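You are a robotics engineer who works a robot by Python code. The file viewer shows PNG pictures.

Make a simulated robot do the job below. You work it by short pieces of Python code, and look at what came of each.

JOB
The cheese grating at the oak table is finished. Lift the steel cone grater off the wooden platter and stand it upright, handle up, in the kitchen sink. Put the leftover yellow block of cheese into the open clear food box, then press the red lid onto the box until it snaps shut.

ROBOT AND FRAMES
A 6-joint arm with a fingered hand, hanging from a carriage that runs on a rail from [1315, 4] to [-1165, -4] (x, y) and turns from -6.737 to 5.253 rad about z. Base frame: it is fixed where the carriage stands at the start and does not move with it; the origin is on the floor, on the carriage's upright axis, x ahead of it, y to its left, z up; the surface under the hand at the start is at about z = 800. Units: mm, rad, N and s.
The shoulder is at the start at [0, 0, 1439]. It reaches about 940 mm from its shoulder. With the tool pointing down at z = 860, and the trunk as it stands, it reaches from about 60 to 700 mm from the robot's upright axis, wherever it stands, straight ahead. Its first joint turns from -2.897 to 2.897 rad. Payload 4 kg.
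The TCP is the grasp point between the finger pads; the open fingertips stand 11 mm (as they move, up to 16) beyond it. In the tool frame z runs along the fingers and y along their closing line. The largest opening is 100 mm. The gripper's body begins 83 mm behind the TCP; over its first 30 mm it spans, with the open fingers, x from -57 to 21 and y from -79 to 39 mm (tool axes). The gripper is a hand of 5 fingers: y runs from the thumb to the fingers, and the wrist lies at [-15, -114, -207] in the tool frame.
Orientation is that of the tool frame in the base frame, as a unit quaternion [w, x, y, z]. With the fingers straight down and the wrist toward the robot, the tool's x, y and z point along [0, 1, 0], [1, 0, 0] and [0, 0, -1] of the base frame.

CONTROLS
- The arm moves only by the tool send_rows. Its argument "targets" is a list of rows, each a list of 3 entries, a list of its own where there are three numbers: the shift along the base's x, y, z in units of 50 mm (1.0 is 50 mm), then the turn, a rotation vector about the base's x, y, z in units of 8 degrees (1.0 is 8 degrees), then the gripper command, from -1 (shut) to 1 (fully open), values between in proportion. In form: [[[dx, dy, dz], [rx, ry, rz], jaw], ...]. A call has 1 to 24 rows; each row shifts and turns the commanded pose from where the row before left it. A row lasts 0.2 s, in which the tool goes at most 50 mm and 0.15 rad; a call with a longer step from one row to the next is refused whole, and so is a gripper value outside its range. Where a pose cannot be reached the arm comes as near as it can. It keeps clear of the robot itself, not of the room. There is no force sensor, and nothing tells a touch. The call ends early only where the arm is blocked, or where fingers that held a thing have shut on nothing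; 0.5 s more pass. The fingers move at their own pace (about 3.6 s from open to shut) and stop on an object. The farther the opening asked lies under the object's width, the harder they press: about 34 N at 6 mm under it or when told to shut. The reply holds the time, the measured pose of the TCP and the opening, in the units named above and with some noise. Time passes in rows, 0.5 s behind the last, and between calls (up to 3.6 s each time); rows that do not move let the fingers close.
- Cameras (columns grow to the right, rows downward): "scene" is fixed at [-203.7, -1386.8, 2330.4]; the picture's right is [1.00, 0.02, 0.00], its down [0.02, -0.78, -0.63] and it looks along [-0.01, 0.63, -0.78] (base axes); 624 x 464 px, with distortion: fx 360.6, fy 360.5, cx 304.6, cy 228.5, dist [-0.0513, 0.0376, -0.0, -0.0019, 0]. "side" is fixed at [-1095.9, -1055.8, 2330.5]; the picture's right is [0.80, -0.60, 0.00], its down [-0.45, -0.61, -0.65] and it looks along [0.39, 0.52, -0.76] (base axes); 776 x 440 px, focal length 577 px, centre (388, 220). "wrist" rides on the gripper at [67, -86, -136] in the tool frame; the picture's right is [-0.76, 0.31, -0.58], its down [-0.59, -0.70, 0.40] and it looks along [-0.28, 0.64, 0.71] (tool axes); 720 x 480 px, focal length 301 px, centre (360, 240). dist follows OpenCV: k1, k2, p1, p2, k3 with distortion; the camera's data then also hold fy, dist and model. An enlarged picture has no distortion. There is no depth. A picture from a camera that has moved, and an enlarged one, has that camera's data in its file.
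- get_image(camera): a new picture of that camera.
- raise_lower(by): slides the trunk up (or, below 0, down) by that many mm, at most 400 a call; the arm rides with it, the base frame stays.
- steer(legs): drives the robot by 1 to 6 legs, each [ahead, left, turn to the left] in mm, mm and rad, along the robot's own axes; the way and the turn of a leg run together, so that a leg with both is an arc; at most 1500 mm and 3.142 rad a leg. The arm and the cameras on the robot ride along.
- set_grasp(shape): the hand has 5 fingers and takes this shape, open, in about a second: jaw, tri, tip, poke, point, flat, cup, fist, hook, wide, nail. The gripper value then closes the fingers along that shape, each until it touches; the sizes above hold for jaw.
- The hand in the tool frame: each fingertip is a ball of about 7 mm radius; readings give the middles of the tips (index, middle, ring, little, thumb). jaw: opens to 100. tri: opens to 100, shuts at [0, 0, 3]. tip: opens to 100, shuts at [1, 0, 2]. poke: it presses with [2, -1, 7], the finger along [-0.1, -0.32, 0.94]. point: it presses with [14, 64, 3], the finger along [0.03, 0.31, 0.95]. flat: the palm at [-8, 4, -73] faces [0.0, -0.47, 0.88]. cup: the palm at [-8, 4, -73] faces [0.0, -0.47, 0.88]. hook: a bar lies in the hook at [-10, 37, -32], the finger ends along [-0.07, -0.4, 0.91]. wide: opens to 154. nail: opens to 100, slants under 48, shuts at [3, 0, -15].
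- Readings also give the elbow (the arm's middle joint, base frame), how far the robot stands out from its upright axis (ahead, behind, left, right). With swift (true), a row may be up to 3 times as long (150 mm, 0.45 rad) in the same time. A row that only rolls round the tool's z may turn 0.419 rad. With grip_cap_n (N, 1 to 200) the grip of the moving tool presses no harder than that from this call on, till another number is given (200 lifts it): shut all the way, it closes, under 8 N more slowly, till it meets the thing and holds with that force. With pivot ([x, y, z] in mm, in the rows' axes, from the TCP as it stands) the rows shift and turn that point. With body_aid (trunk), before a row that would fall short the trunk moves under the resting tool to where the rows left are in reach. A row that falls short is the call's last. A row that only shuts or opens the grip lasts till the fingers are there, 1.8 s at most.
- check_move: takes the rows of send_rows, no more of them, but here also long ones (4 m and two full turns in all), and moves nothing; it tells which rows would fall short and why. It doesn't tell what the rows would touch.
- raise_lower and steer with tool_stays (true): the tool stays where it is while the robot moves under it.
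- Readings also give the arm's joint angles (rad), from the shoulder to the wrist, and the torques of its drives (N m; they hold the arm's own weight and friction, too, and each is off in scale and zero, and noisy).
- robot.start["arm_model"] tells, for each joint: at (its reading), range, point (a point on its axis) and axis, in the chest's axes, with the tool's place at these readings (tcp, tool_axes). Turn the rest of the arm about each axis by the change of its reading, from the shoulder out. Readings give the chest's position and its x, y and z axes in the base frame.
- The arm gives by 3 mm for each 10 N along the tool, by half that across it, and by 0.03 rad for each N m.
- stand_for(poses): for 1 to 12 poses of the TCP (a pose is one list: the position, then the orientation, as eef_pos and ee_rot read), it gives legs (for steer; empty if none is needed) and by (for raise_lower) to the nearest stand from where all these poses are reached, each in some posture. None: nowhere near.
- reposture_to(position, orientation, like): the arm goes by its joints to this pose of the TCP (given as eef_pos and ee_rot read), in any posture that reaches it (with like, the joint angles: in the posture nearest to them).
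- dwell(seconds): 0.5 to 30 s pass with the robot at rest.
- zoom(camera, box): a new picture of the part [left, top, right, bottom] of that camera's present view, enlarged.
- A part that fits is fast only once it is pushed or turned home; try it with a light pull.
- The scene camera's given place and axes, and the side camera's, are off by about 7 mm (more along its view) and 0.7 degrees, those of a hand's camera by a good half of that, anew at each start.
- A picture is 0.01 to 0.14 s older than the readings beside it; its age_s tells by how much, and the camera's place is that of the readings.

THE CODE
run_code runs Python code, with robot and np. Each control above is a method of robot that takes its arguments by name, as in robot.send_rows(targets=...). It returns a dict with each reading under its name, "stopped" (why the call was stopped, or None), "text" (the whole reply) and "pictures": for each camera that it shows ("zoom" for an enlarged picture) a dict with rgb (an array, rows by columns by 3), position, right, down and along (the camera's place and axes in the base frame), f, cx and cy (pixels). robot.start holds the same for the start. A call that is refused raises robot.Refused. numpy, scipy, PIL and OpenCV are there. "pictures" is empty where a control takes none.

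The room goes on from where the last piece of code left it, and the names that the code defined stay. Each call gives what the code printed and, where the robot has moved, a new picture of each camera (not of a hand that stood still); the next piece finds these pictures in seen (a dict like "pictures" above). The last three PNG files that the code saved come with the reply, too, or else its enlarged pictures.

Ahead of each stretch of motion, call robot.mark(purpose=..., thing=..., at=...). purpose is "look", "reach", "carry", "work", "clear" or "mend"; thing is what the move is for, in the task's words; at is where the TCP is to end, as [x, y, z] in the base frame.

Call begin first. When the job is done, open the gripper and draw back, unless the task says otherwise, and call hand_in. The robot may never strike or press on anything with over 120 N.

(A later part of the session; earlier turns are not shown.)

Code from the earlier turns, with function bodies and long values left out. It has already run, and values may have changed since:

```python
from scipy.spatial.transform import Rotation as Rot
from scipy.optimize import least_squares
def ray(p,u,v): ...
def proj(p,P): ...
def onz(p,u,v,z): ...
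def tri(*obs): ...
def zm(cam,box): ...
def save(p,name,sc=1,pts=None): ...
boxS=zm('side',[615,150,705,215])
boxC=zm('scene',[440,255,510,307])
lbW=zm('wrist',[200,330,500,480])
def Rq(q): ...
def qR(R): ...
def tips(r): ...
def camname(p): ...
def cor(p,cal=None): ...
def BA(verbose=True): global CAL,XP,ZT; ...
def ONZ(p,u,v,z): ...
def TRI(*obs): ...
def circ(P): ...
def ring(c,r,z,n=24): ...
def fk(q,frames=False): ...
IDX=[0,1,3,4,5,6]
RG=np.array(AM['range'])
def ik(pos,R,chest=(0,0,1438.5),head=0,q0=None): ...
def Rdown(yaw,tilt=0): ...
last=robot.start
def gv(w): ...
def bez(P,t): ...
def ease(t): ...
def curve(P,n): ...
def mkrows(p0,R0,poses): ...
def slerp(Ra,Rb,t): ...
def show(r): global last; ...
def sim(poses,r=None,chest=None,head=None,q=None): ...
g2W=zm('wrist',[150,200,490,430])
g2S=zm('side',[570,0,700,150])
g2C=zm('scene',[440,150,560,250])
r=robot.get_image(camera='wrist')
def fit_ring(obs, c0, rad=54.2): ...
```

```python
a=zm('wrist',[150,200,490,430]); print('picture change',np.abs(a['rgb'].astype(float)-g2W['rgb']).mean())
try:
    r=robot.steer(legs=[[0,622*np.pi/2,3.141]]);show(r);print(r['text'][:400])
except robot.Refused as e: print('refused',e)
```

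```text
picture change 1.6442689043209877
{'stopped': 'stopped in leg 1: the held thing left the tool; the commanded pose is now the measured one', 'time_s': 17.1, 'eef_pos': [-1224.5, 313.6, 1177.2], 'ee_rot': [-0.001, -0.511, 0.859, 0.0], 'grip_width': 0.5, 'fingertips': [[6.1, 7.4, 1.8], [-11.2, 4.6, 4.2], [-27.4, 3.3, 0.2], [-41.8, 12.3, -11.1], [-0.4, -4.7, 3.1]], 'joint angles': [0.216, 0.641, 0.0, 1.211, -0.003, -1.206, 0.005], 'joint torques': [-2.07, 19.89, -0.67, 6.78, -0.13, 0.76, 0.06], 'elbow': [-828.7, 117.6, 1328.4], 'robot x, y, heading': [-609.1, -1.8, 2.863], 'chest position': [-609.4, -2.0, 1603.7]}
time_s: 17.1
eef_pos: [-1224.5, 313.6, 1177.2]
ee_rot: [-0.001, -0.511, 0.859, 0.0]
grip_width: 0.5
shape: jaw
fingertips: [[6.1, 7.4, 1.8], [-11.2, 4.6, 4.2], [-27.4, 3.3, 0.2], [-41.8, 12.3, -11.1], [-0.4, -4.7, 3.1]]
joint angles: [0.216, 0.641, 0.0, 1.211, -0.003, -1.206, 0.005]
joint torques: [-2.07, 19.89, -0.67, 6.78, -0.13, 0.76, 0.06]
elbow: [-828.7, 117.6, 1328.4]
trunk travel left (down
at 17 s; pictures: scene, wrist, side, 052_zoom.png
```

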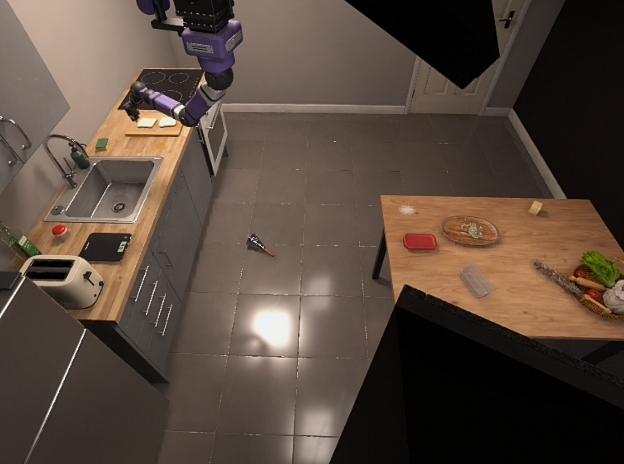

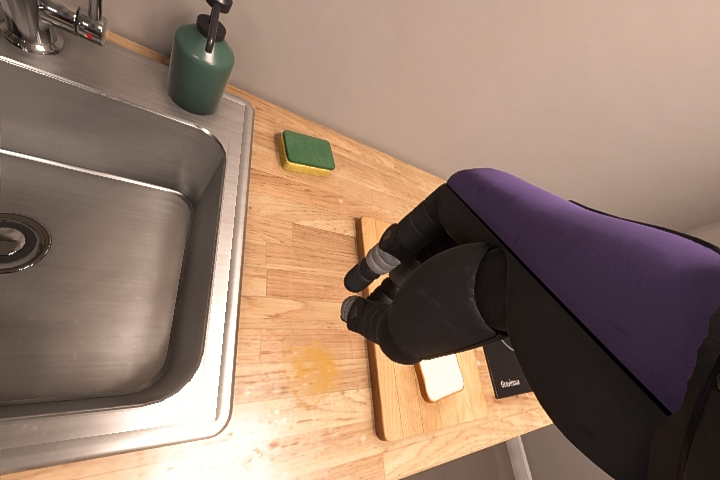

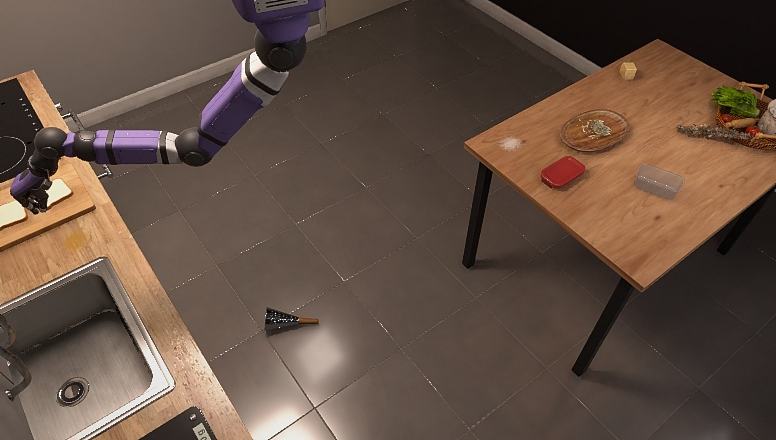

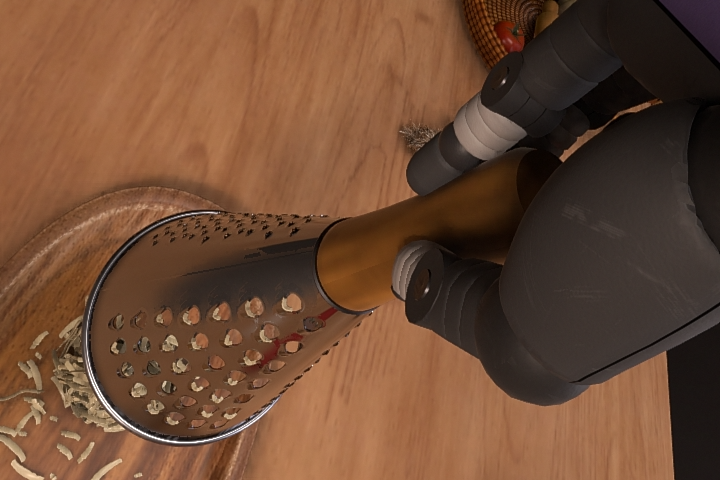

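```python
r3=r
W3=robot.get_image(camera='wrist')['pictures']['wrist']
flS=zm('side',[245,285,345,355]); flC=zm('scene',[230,222,292,268])
print(r['text'])
from scipy.optimize import minimize
def lowest(ptool,dirv=(0,0,-1)):
    best=None
    for k in range(12):
        x0=np.random.uniform(RG[IDX,0],RG[IDX,1])*0.5
        def f(x):
            q=np.zeros(7);q[IDX]=x;p,Rm=fk(q);return -(p+Rm@ptool)@dirv
        s=minimize(f,x0,bounds=RG[IDX])
        if best is None or s.fun<best.fun: best=s
    return -best.fun,best.x
for pt in ([0,0,0],[-11,57,4],[-11,85,-14],[14,64,3],[-5,103,-21],[0,-58,3],[0,-30,3],[-10,37,-32]):
    print(pt,lowest(np.array(pt,float)))
```

```text
time_s: 17.1
eef_pos: [-1224.5, 313.6, 1177.2]
ee_rot: [-0.001, -0.511, 0.859, 0.0]
grip_width: 0.5
shape: jaw
fingertips: [[6.1, 7.4, 1.8], [-11.2, 4.6, 4.2], [-27.4, 3.3, 0.2], [-41.8, 12.3, -11.1], [-0.4, -4.7, 3.1]]
joint angles: [0.216, 0.641, 0.0, 1.211, -0.003, -1.206, 0.005]
joint torques: [-2.07, 19.89, -0.67, 6.78, -0.13, 0.76, 0.06]
elbow: [-828.7, 117.6, 1328.4]
trunk travel left (down, up): [-557.0, 43.0]
robot x, y, heading: [-609.1, -1.8, 2.863]
stands out: [720.0, 94.0, 94.0, 200.0]
chest position: [-609.4, -2.0, 1603.7]
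chest axes: [[-0.9611, 0.2762, 0.0], [-0.2762, -0.9611, 0.0], [0.0, 0.0, 1.0]]
stopped in leg 1: the held thing left the tool; the commanded pose is now the measured one
[0, 0, 0] (np.float64(939.8240433133988), array([-1.29 , -0.101,  0.215,  0.   ,  0.041, -0.423]))
[-11, 57, 4] (np.float64(974.697635222305), array([ 0.899, -0.101,  0.215,  0.   , -0.153,  0.384]))
[-11, 85, -14] (np.float64(980.3523651953752), array([ 0.891, -0.101,  0.215,  0.   , -0.27 ,  0.092]))
[14, 64, 3] (np.float64(979.8953612055677), array([ 0.009, -0.101,  0.215,  0.   ,  0.006, -2.075]))
[-5, 103, -21] (np.float64(989.1001449031604), array([-0.34 , -0.101,  0.215,  0.   , -0.334,  0.161]))
[0, -58, 3] (np.float64(920.8286039563437), array([-0.366, -0.101,  0.215,  0.   ,  0.276, -0.182]))
[0, -30, 3] (np.float64(929.6763021238917), array([ 1.098, -0.101,  0.215,  0.   ,  0.158, -0.248]))
[-10, 37, -32] (np.float64(934.2799784766497), array([-0.961, -0.101,  0.215,  0.   , -0.043, -2.829]))
at 20 s; pictures: 056_zoom.png, 057_zoom.png
```

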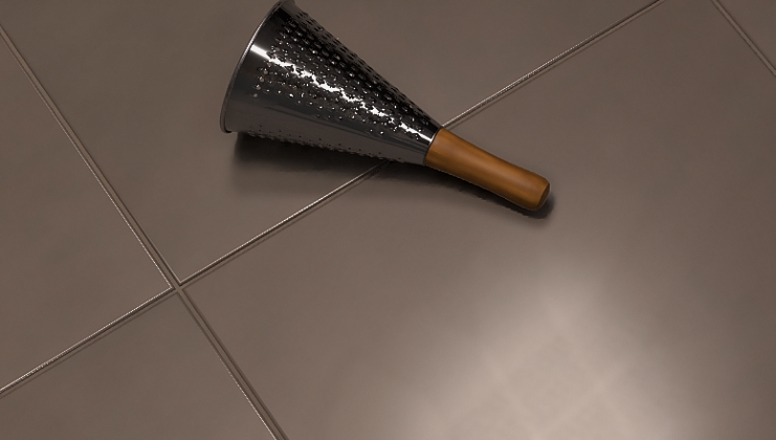

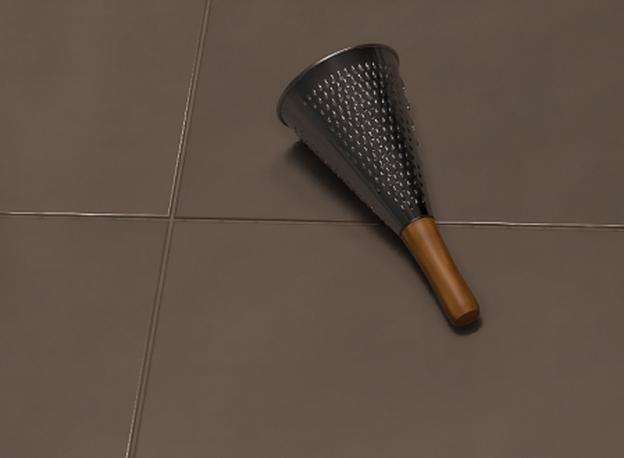

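```python
print('handle end',TRI((flS,541,196),(flC,467,316)))
print('collar',TRI((flS,436,147),(flC,417,228)))
flS2=zm('side',[225,260,385,380]); flC2=zm('scene',[215,205,325,287])
```

```text
handle end (array([-508.895,  250.294,    7.361]), [0.1, 0.1])
collar (array([-553.803,  320.792,   27.241]), [0.3, 0.3])
at 20 s; pictures: 058_zoom.png, 059_zoom.png
```

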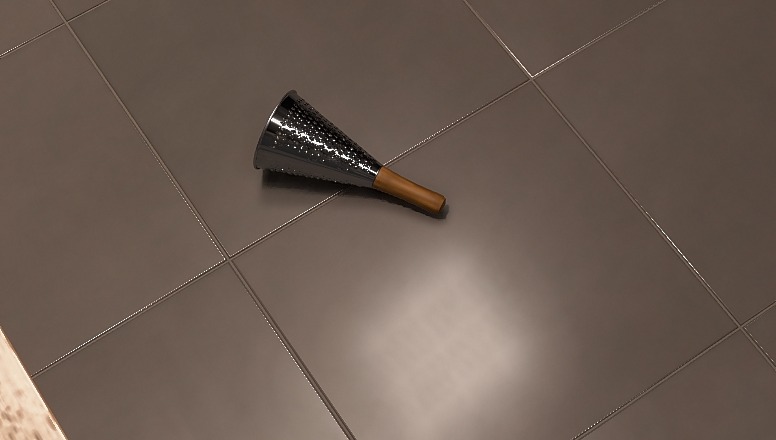

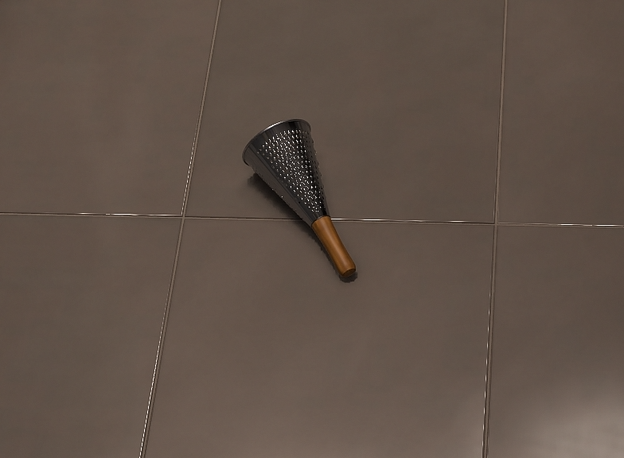

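```python
import time
print('rim',fit_ring.__name__, TRI((flS,254,66),(flC,338,90)))
for P,al,yaw in (([-620,425,105],0,90),([-700,0,110],-29,90),([-700,0,120],-29,90),([-700,0,140],-29,90),([-700,-100,140],-56,90),([-700,-100,160],-56,90)):
    print(P,al,robot.stand_for(poses=[P+qR(Rdown(yaw,al))])['text'].replace('\n',' '), ik(P,Rdown(yaw,al),(P[0],-2,1046.7),np.pi/2,[0,-.2,0,.6,0,-.2,0])[:2])
print('sponge',[ONZ(W3,u,v,932).round() for u,v in [(283,130),(329,140),(335,170),(289,162)]])
def rrect(c,yaw,L,W,r,z,n=6,m=6):
    P=[]
    for k,(sx,sy) in enumerate([(1,1),(-1,1),(-1,-1),(1,-1)]):
        for a in np.linspace(k*np.pi/2,(k+1)*np.pi/2,n): P.append([sx*(L/2-r)+r*np.cos(a),sy*(W/2-r)+r*np.sin(a)])
    for t in np.linspace(-1,1,m+2)[1:-1]: P+= [[t*(L/2-r),W/2],[t*(L/2-r),-W/2]]
    P+=[[L/2,0],[-L/2,0]]
    P=np.array(P);R=Rot.from_euler('z',yaw,degrees=True).as_matrix()[:2,:2]
    return np.c_[P@R.T+np.array(c)[:2],np.full(len(P),z)]
def sd_rr(P,c,yaw,L,W,r):
    R=Rot.from_euler('z',yaw,degrees=True).as_matrix()[:2,:2];q=np.abs((P[:,:2]-c)@R)-[L/2-r,W/2-r]
    return np.linalg.norm(np.maximum(q,0),axis=1)+np.minimum(q.max(1),0)-r
def fit_rr(obs,x0,fix={}):
    rays=[ray(cor(p),u,v) for p,uv in obs for u,v in uv];O=np.array([a for a,b in rays]);D=np.array([b for a,b in rays])
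    def f(x):
        P=O+D*((x[6]-O[:,2])/D[:,2])[:,None]
        return np.r_[sd_rr(P,x[:2],*x[2:6]),[(x[k]-v)*30 for k,v in fix.items()]]
    s=least_squares(f,x0);return s.x,round(float(np.abs(s.fun).max()),2)
boxobs=[(boxC,[(280,83),(240,96),(205,110),(188,135),(196,160),(240,220),(290,288),(330,333),(375,350),(420,338),(455,323),(475,295),(462,266),(400,190),(340,118),(315,91)]),
(boxS,[(283,92),(252,101),(237,132),(225,165),(238,187),(320,218),(420,256),(490,282),(525,280),(542,245),(555,208),(535,182),(450,148),(360,115)])]
BOX,e=fit_rr(boxobs,[545,-455,-68,150,90,20,865]);print(BOX,e)
pts=np.r_[rrect(BOX[:2],*BOX[2:7]),rrect(BOX[:2],BOX[2],BOX[3]-14,BOX[4]-14,BOX[5]-5,802)]
s3a=zm('wrist',[0,100,300,460])
save(cor(boxC),'a.png',1.5,pts);save(cor(boxS),'b.png',1.5,pts);save(cor(lbW),'c.png',1.5,pts)
```

```text
rim fit_ring (array([-629.933,  452.608,   39.71 ]), [1.5, 1.5])
[-620, 425, 105] 0 legs: None by: None (array([ 0.037,  0.308,  0.   ,  0.215, -0.006,  0.104, -0.034]), 95.3)
[-700, 0, 110] -29 legs: None by: None (array([-1.053, -0.188,  0.   ,  0.365,  0.122, -0.107,  1.035]), 0.0)
[-700, 0, 120] -29 legs: None by: None (array([-1.042, -0.291,  0.   ,  0.585,  0.124, -0.222,  1.011]), 0.0)
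[-700, 0, 140] -29 legs: None by: None (array([-1.022, -0.402,  0.   ,  0.821,  0.127, -0.344,  0.975]), 0.0)
[-700, -100, 140] -56 legs: None by: None (array([ 0.358, -0.201,  0.   ,  0.473,  0.137, -0.58 , -0.415]), 0.0)
[-700, -100, 160] -56 legs: None by: None (array([ 0.329, -0.335,  0.   ,  0.76 ,  0.142, -0.735, -0.408]), 0.0)
sponge [array([-1598.,   367.,   932.]), array([-1620.,   461.,   932.]), array([-1550.,   470.,   932.]), array([-1531.,   378.,   932.])]
[ 566.957 -470.142  -67.663  160.462   91.684   24.402  860.119] 2.6
at 20 s; pictures: scene, wrist, side, a.png, b.png, c.png
```

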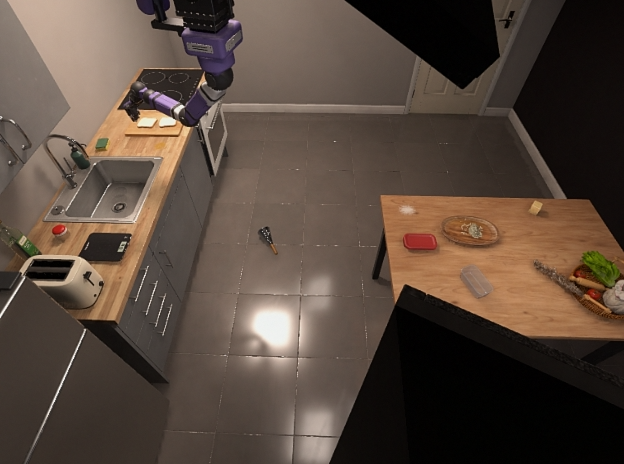

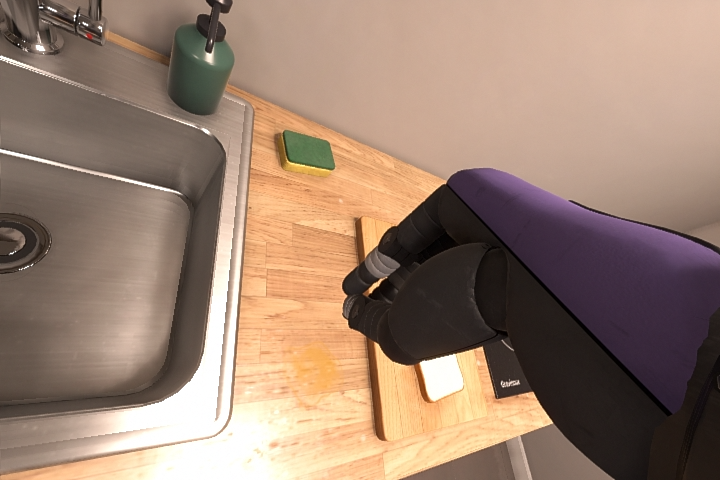

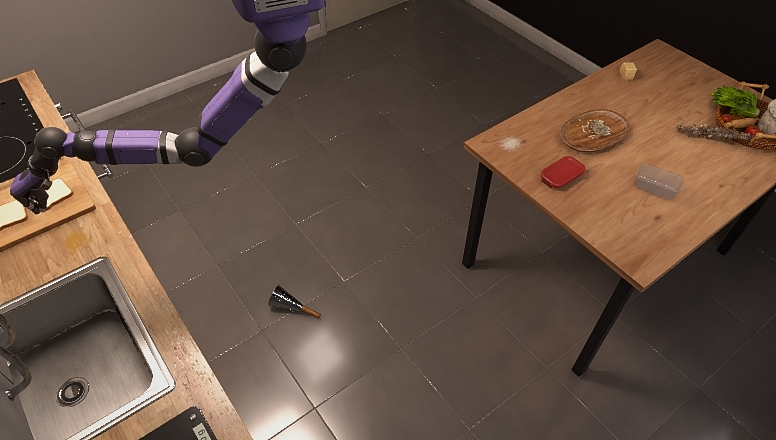

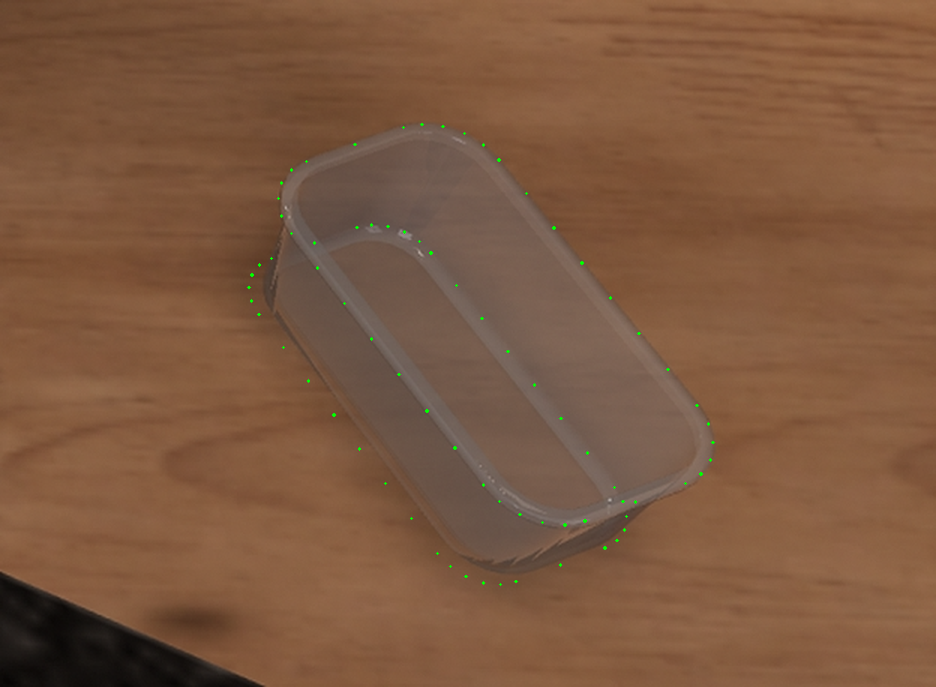

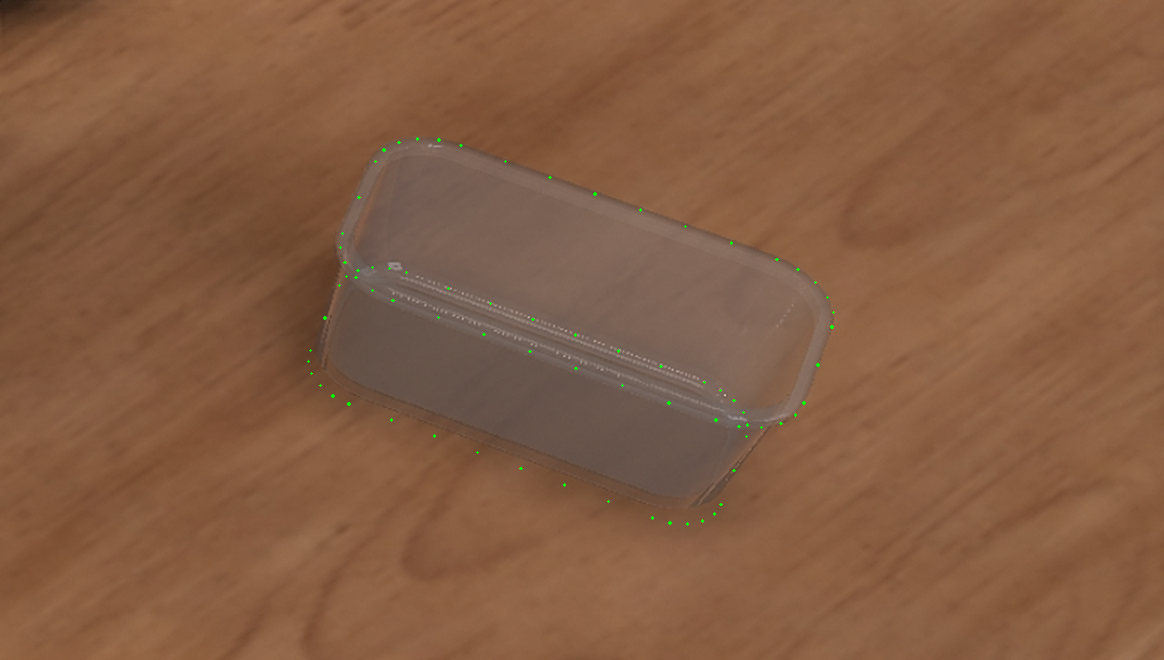

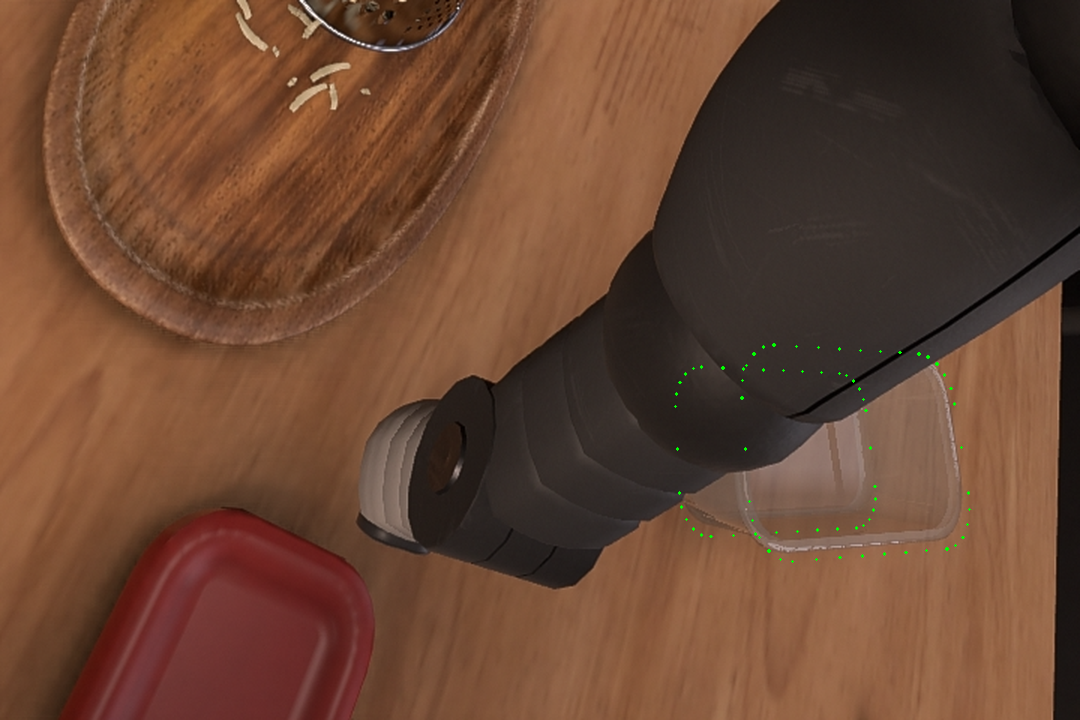

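```python
for z in (180,220,260,300,350,450):
    P=[-700,0,z]
    print(P,robot.stand_for(poses=[P+qR(Rdown(164,-29))])['text'].replace('\n',' '))
p0=np.array(last['eef_pos']);R0=Rq(last['ee_rot'])
for z in (720,690,675,668,660,140):
    rows=mkrows(p0,R0,[([-800,60,850],Rdown(164,-10),-1),([-609,-2,z],Rdown(164,-29),-1)])
    print(z,robot.check_move(targets=rows)['text'].split('fingertips')[0])
```

```text
[-700, 0, 180] legs: None by: None
[-700, 0, 220] legs: [] by: -500.0
[-700, 0, 260] legs: [[24.9, 7.3, 0.0]] by: -500.0
[-700, 0, 300] legs: [[24.9, 7.3, 0.0]] by: -500.0
[-700, 0, 350] legs: [] by: -500.0
[-700, 0, 450] legs: [] by: -400.0
720 every row is in reach

690 every row is in reach

675 every row is in reach

668 every row is in reach

660 would fall short: row 2 (row 2: the arm is stretched; short by 5.0 mm and 0.0 rad; the last pose is in reach with the trunk moved by -100.0 mm; with body_aid the robot looks for a place from which the rows are in reach)

140 would fall short: row 2 (row 2: the arm is stretched; short by 557.0 mm and 0.244 rad; the last pose is in reach with the trunk moved by -550.0 mm; with body_aid the robot looks for a place from which the rows are in reach)
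at 20 s; pictures: scene, wrist, side
```

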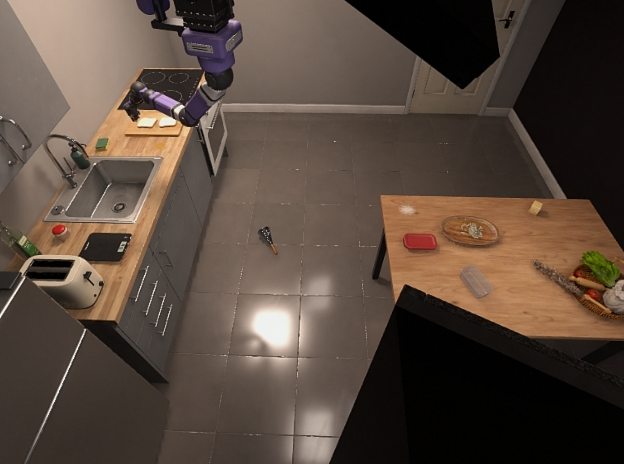

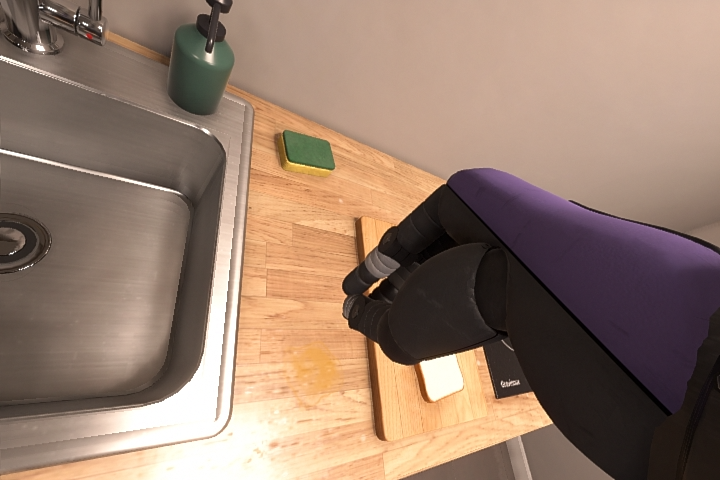

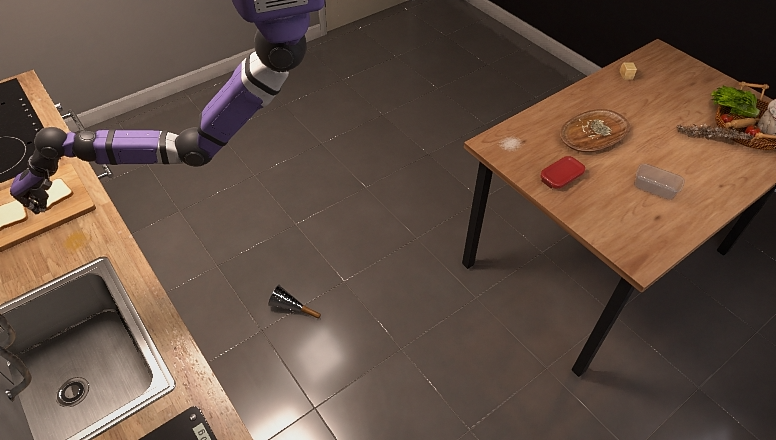

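```python
def leg(x,head,r=None):
    x0,y0,h0=(r or last)['robot x, y, heading']; t=head-h0; d=x-x0
    k=1 if abs(t)<1e-4 else (t/2)/np.sin(t/2); ph=0.0032-h0-t/2
    return [float(d*k*np.cos(ph)),float(d*k*np.sin(ph)),float(t)]
def cur(): return np.array(last['eef_pos']),Rq(last['ee_rot'])
def plan(ctrl,R1,w0,w1,n,p0=None,R0=None,rf=1.,r0=0.):
    if p0 is None: p0,R0=cur()
    X,s=curve([p0]+list(ctrl),n)
    return [(x,slerp(R0,R1,(k-r0)/(rf-r0)),gv(w0+(w1-w0)*min(1,k*1.3))) for x,k in zip(X,s)]
def go(poses,p0=None,R0=None,**kw):
    if p0 is None: p0,R0=cur()
    r=robot.send_rows(targets=mkrows(p0,R0,poses),**kw);show(r);return r
Rb=Rdown(BOX[2],6)
ub=Rdown(BOX[2]).apply([0,1,0]);vb=Rdown(BOX[2]).apply([1,0,0])
pb=np.r_[BOX[:2],848]-74*ub+16*vb
print(pb,leg(375,0))
robot.mark(purpose='mend',thing='clear food box (to fetch the fallen grater)',at=pb.round(1).tolist())
r=robot.steer(legs=[leg(375,0)]);show(r)
poses=plan([[850,-350,1080],pb+[0,0,150],pb+[0,0,55]],Rb,0,34,20,rf=.9)
sim(poses)
```

```text
[ 553.633 -395.614  848.   ] [202.0182589397299, -1408.0999021400282, -2.863]
{'stopped': None, 'time_s': 27.1, 'eef_pos': [1063.4, -113.2, 1177.4], 'ee_rot': [-0.002, 0.77, 0.638, 0.001], 'grip_width': 0.0, 'fingertips': [[5.9, 8.0, 1.7], [-10.8, 3.0, 3.6], [-27.4, 3.3, 0.2], [-41.6, 9.1, -12.7], [-0.3, -3.4, 1.5]], 'joint angles': [0.218, 0.641, 0.0, 1.211, -0.007, -1.206, 0.009], 'joint torques': [-2.5, 19.79, 0.14, 7.18, -0.04, 0.71, -0.01], 'elbow': [628.3, -44.2, 1328.8], 'robot x, y, heading': [381.3, 0.2, 0.027], 'chest position': [381.6, 1.2, 1602.4]}
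[1054. -124. 1173.] [ 0.23  0.61  0.    1.25  0.01 -1.22  0.  ] 0.0 [ 621.  -49. 1321.] [ 939. -115. 1380.]
[1040. -138. 1167.] [ 0.25  0.58  0.    1.3   0.04 -1.22 -0.02] 0.0 [ 609.  -50. 1311.] [ 925. -125. 1373.]
[1022. -155. 1159.] [ 0.27  0.53  0.    1.35  0.08 -1.23 -0.04] 0.0 [ 595.  -52. 1301.] [ 907. -137. 1365.]
[1001. -175. 1150.] [ 0.3   0.48  0.    1.41  0.13 -1.23 -0.07] 0.0 [ 578.  -54. 1290.] [ 886. -150. 1356.]
[ 976. -197. 1140.] [ 0.33  0.42  0.    1.47  0.18 -1.22 -0.1 ] 0.0 [ 558.  -54. 1279.] [ 862. -164. 1345.]
[ 948. -219. 1128.] [ 0.37  0.36  0.    1.52  0.22 -1.21 -0.12] 0.0 [ 537.  -54. 1268.] [ 835. -178. 1332.]
[ 917. -242. 1116.] [ 0.41  0.3   0.    1.58  0.25 -1.19 -0.13] 0.0 [ 515.  -53. 1258.] [ 806. -192. 1319.]
[ 883. -264. 1103.] [ 0.46  0.23  0.    1.63  0.27 -1.16 -0.14] 0.0 [ 491.  -50. 1250.] [ 775. -206. 1305.]
[ 848. -285. 1089.] [ 0.52  0.17  0.    1.67  0.28 -1.13 -0.13] 0.0 [ 468.  -46. 1243.] [ 742. -218. 1290.]
[ 811. -305. 1074.] [ 0.59  0.1   0.    1.7   0.27 -1.09 -0.11] 0.0 [ 446.  -39. 1237.] [ 710. -230. 1274.]
[ 774. -323. 1059.] [ 0.66  0.04  0.    1.72  0.25 -1.05 -0.09] 0.0 [ 425.  -31. 1233.] [ 677. -240. 1258.]
[ 737. -340. 1043.] [ 0.74 -0.01  0.    1.72  0.22 -0.99 -0.06] 0.0 [ 408.  -21. 1231.] [ 645. -248. 1241.]
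[ 700. -354. 1027.] [ 0.82 -0.05  0.    1.72  0.19 -0.94 -0.04] 0.0 [ 394.  -11. 1230.] [ 614. -255. 1224.]
[ 666. -366. 1010.] [ 0.9  -0.09  0.    1.7   0.16 -0.88 -0.02] 0.0 [ 384.   -2. 1229.] [ 585. -261. 1206.]
[ 634. -376.  992.] [ 0.98 -0.12  0.    1.68  0.13 -0.82 -0.  ] 0.0 [ 378.    7. 1229.] [ 559. -265. 1187.]
[ 606. -384.  974.] [ 1.05 -0.14  0.    1.63  0.11 -0.75  0.01] 0.0 [ 375.   13. 1230.] [ 536. -268. 1168.]
[ 582. -390.  955.] [ 1.11 -0.14  0.    1.58  0.08 -0.69  0.02] 0.0 [ 374.   16. 1230.] [ 517. -270. 1149.]
[ 565. -393.  936.] [ 1.19 -0.14  0.    1.52  0.02 -0.63  0.  ] 0.0 [ 376.   15. 1230.] [ 500. -274. 1130.]
[ 556. -395.  918.] [ 1.23 -0.13  0.    1.45 -0.02 -0.57 -0.01] 0.0 [ 378.   11. 1229.] [ 491. -276. 1111.]
[ 554. -396.  903.] [ 1.24 -0.11  0.    1.39 -0.02 -0.52 -0.01] 0.0 [ 380.    6. 1229.] [ 488. -276. 1097.]
at 27 s; pictures: scene, wrist, side
```

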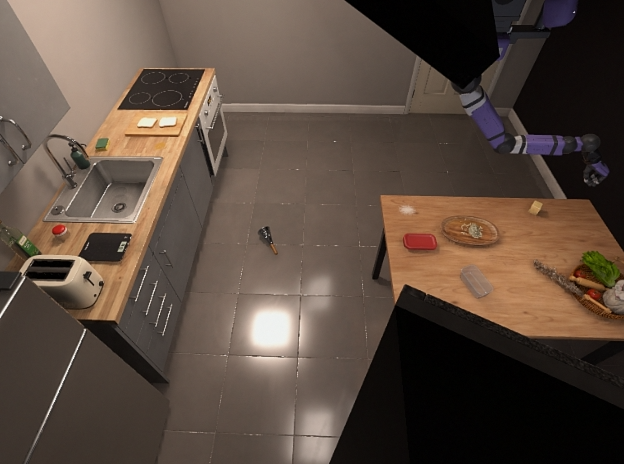

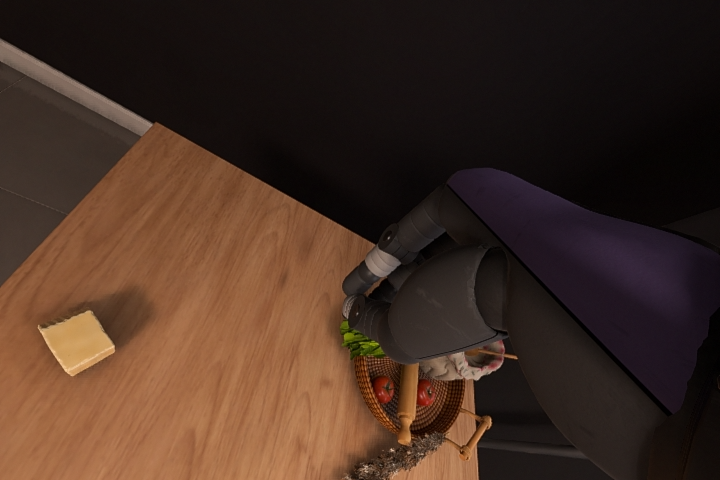

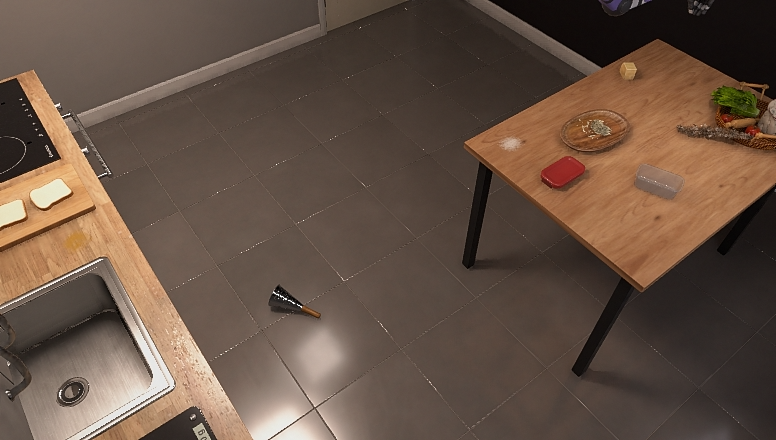

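```python
W4=robot.get_image(camera='wrist')['pictures']['wrist']; ch4W=zm('wrist',[10,295,150,390])
r=go(poses);r5=r
W5=robot.get_image(camera='wrist')['pictures']['wrist']
b5S=zm('side',[610,120,710,205]); b5C=zm('scene',[440,245,515,300])
T5=tips(r5)
pts=np.r_[rrect(BOX[:2],*BOX[2:7]),T5]
save(cor(W5),'a.png',2,pts);save(cor(b5S),'b.png',1,pts);save(cor(b5C),'c.png',1,pts)
```

```text
{'stopped': None, 'time_s': 31.5, 'eef_pos': [554.6, -393.5, 902.5], 'ee_rot': [0.052, 0.98, 0.193, 0.008], 'grip_width': 31.6, 'fingertips': [[5.9, 24.1, 3.7], [-11.4, 23.7, 3.9], [-27.0, 24.0, 0.5], [-42.5, 26.5, -10.8], [0.5, -24.6, 3.3]], 'joint angles': [1.229, -0.115, 0.0, 1.375, -0.012, -0.51, -0.009], 'joint torques': [-1.71, 5.6, -0.63, 6.92, -0.21, 0.76, 0.02], 'elbow': [379.3, 6.0, 1230.3], 'robot x, y, heading': [381.2, 0.2, 0.027], 'chest position': [381.4, 1.3, 1602.4]}
at 32 s; pictures: scene, wrist, side, a.png, b.png, c.png
```

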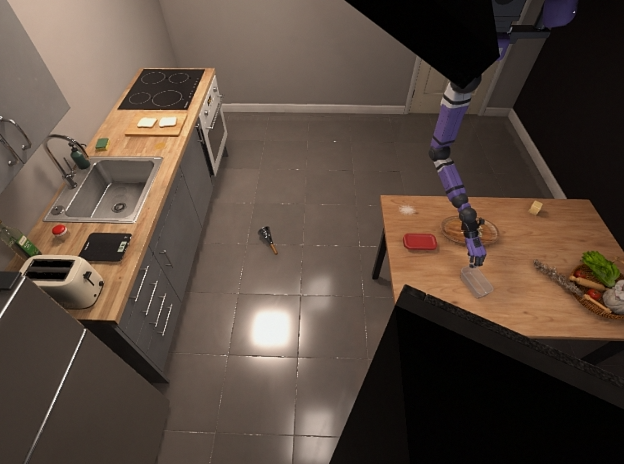

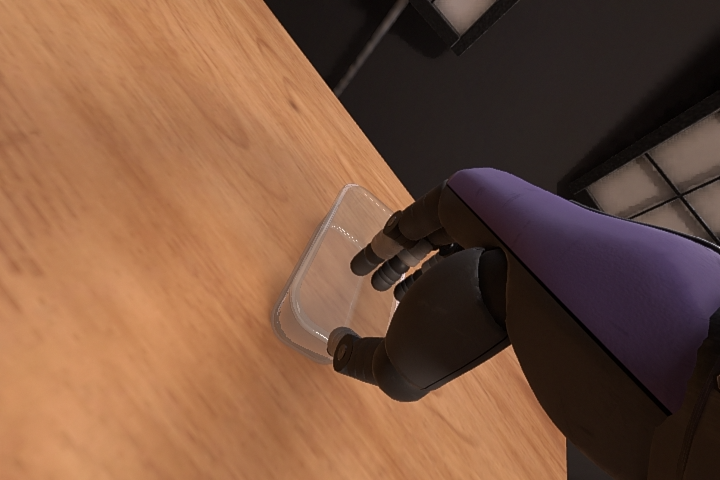

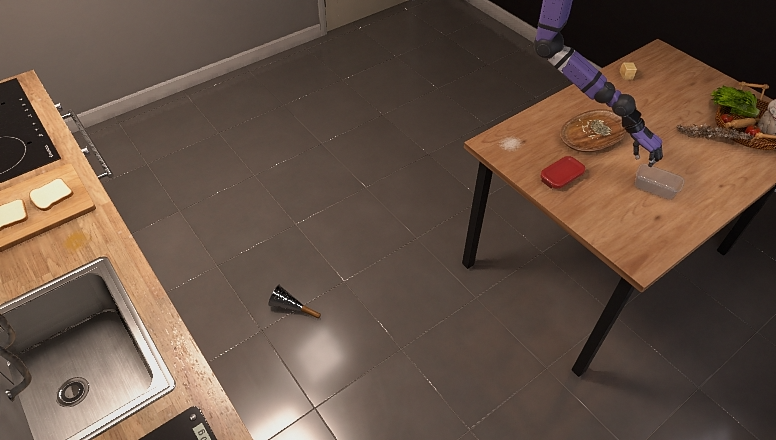

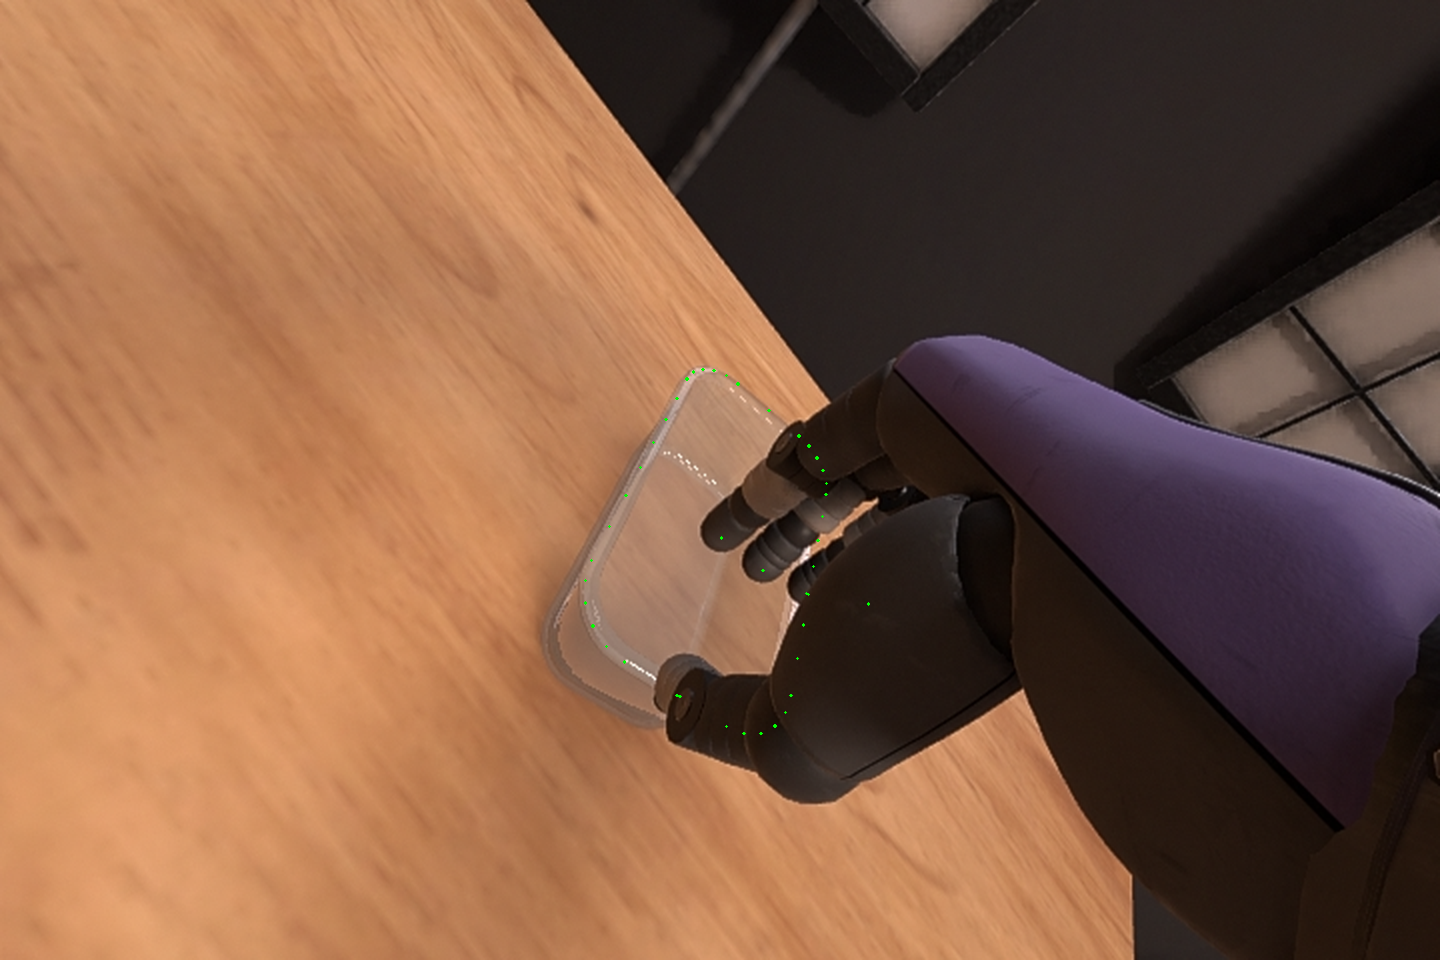

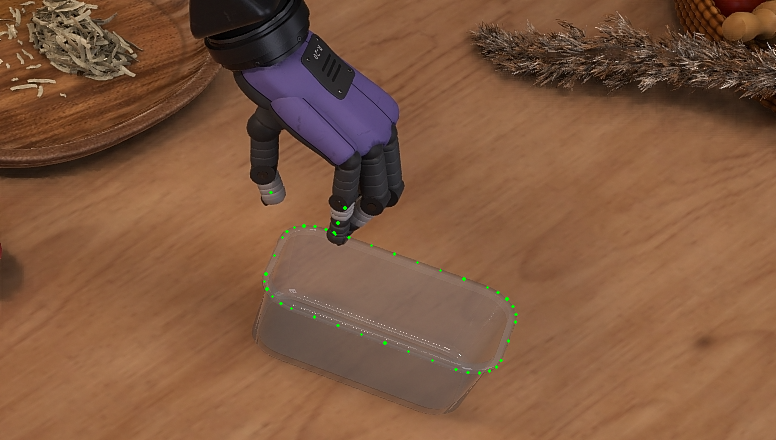

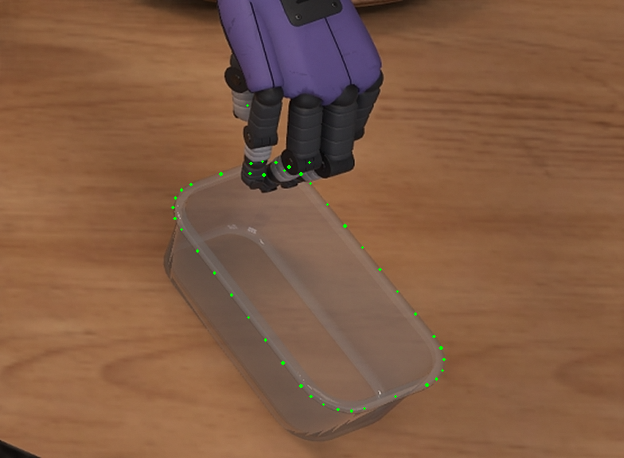

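```python
b5W=zm('wrist',[230,170,450,380])
save(cor(b5W),'a.png',2,pts)
save(cor(ch4W),'b.png',1,[v for k,v in XP.items() if k[:2]=='ch'])
save(cor(s3a),'c.png',1.5,[XP['drain']])
```

```text
at 32 s; pictures: a.png, b.png, c.png
```

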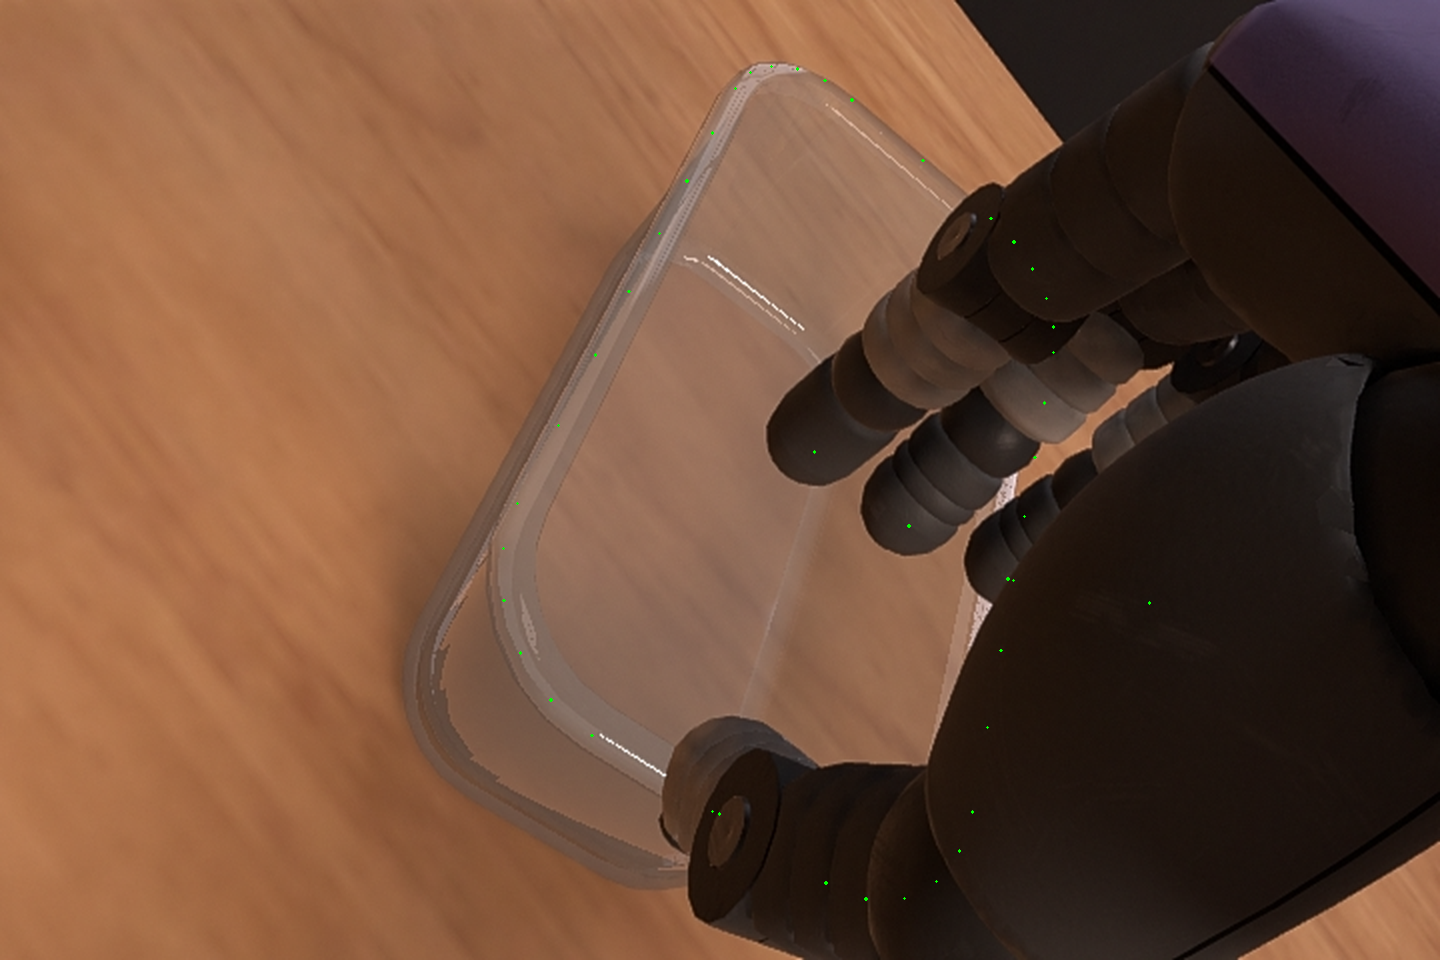

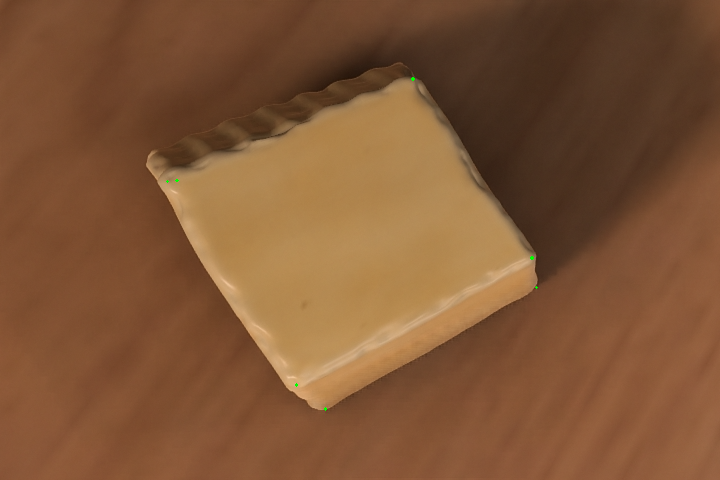

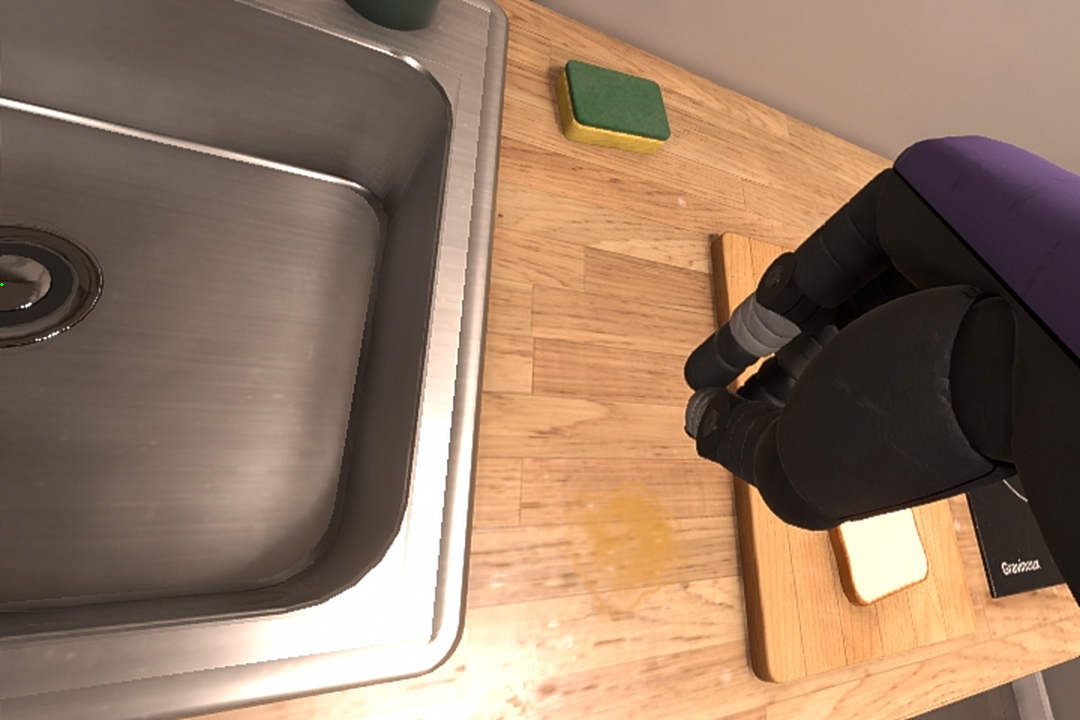

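```python
wobs=[(b5W,[(u/2,v/2) for u,v in [(950,180),(870,115),(810,70),(770,62),(735,78),(690,160),(620,290),(550,425),(500,520),(488,580),(505,650),(545,710),(600,758),(655,793),(1015,480),(975,650)]]),
(lbW,[(u/1.5,v/1.5) for u,v in [(935,365),(953,430),(961,505),(945,538),(870,545),(790,552),(755,535),(742,490)]])]
BOX,e=fit_rr(boxobs+wobs,BOX);print(BOX,e); BOX0=BOX.copy()
print(fit_rr([(b5W,[(u/2,v/2) for u,v in [(620,255),(520,435),(430,600),(403,680),(425,760),(500,815),(600,878),(650,889)]]),(boxC,[(177,190),(190,222),(250,300),(310,370),(340,381),(400,362)]),(boxS,[(213,235),(230,260),(330,298),(440,336),(465,335)])],[567,-470,-68,140,70,18,804],{6:804}))
Rb=Rdown(BOX[2],5)
ub=Rdown(BOX[2]).apply([0,1,0]);vb=Rdown(BOX[2]).apply([1,0,0])
pb=np.r_[BOX[:2],846]-(BOX[3]/2-6)*ub+15.5*vb
print(pb)
poses=plan([pb+[0,0,30],pb],Rb,32,24,6,rf=.5)
r=go(poses)
r=robot.send_rows(targets=[[[0,0,0],[0,0,0],-1]],grip_cap_n=22);show(r)
a=zm('side',[610,120,710,205]); b=zm('scene',[440,245,515,300]);c=zm('wrist',[230,120,500,380])
```

```text
[ 568.669 -469.171  -67.506  161.896   90.593   25.135  858.301] 3.9
(array([ 568.38 , -469.294,  -66.743,  143.474,   73.525,   23.913,  803.999]), 1.04)
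[ 554.315 -393.995  846.   ]
{'stopped': None, 'time_s': 33.2, 'eef_pos': [553.2, -396.7, 847.2], 'ee_rot': [0.045, 0.98, 0.194, 0.01], 'grip_width': 24.5, 'fingertips': [[5.5, 18.7, 3.2], [-11.2, 19.6, 3.1], [-27.0, 20.2, -0.8], [-42.8, 20.6, -11.3], [0.9, -20.1, 3.2]], 'joint angles': [1.243, -0.023, 0.0, 1.096, -0.026, -0.337, -0.014], 'joint torques': [-2.26, 6.66, -0.04, 6.19, -0.05, 0.7, 0.0], 'elbow': [390.9, -24.5, 1232.2], 'robot x, y, heading': [381.2, 0.2, 0.027], 'chest position': [381.4, 1.2, 1602.4]}
{'stopped': None, 'time_s': 35.1, 'eef_pos': [553.1, -396.3, 847.0], 'ee_rot': [0.044, 0.98, 0.194, 0.011], 'grip_width': 1.7, 'fingertips': [[5.8, 8.8, 2.2], [-10.8, 3.9, 1.6], [-27.0, 3.2, 1.3], [-41.3, 8.7, -11.6], [1.9, -7.7, 2.3]], 'joint angles': [1.243, -0.023, 0.0, 1.096, -0.026, -0.339, -0.014], 'joint torques': [-1.68, 6.97, -0.47, 5.57, -0.29, 0.9, 0.06], 'elbow': [390.9, -24.5, 1232.2], 'robot x, y, heading': [381.2, 0.2, 0.027], 'chest position': [381.4, 1.2, 1602.4]}
at 35 s; pictures: scene, wrist, side, 093_zoom.png, 094_zoom.png, 095_zoom.png
```

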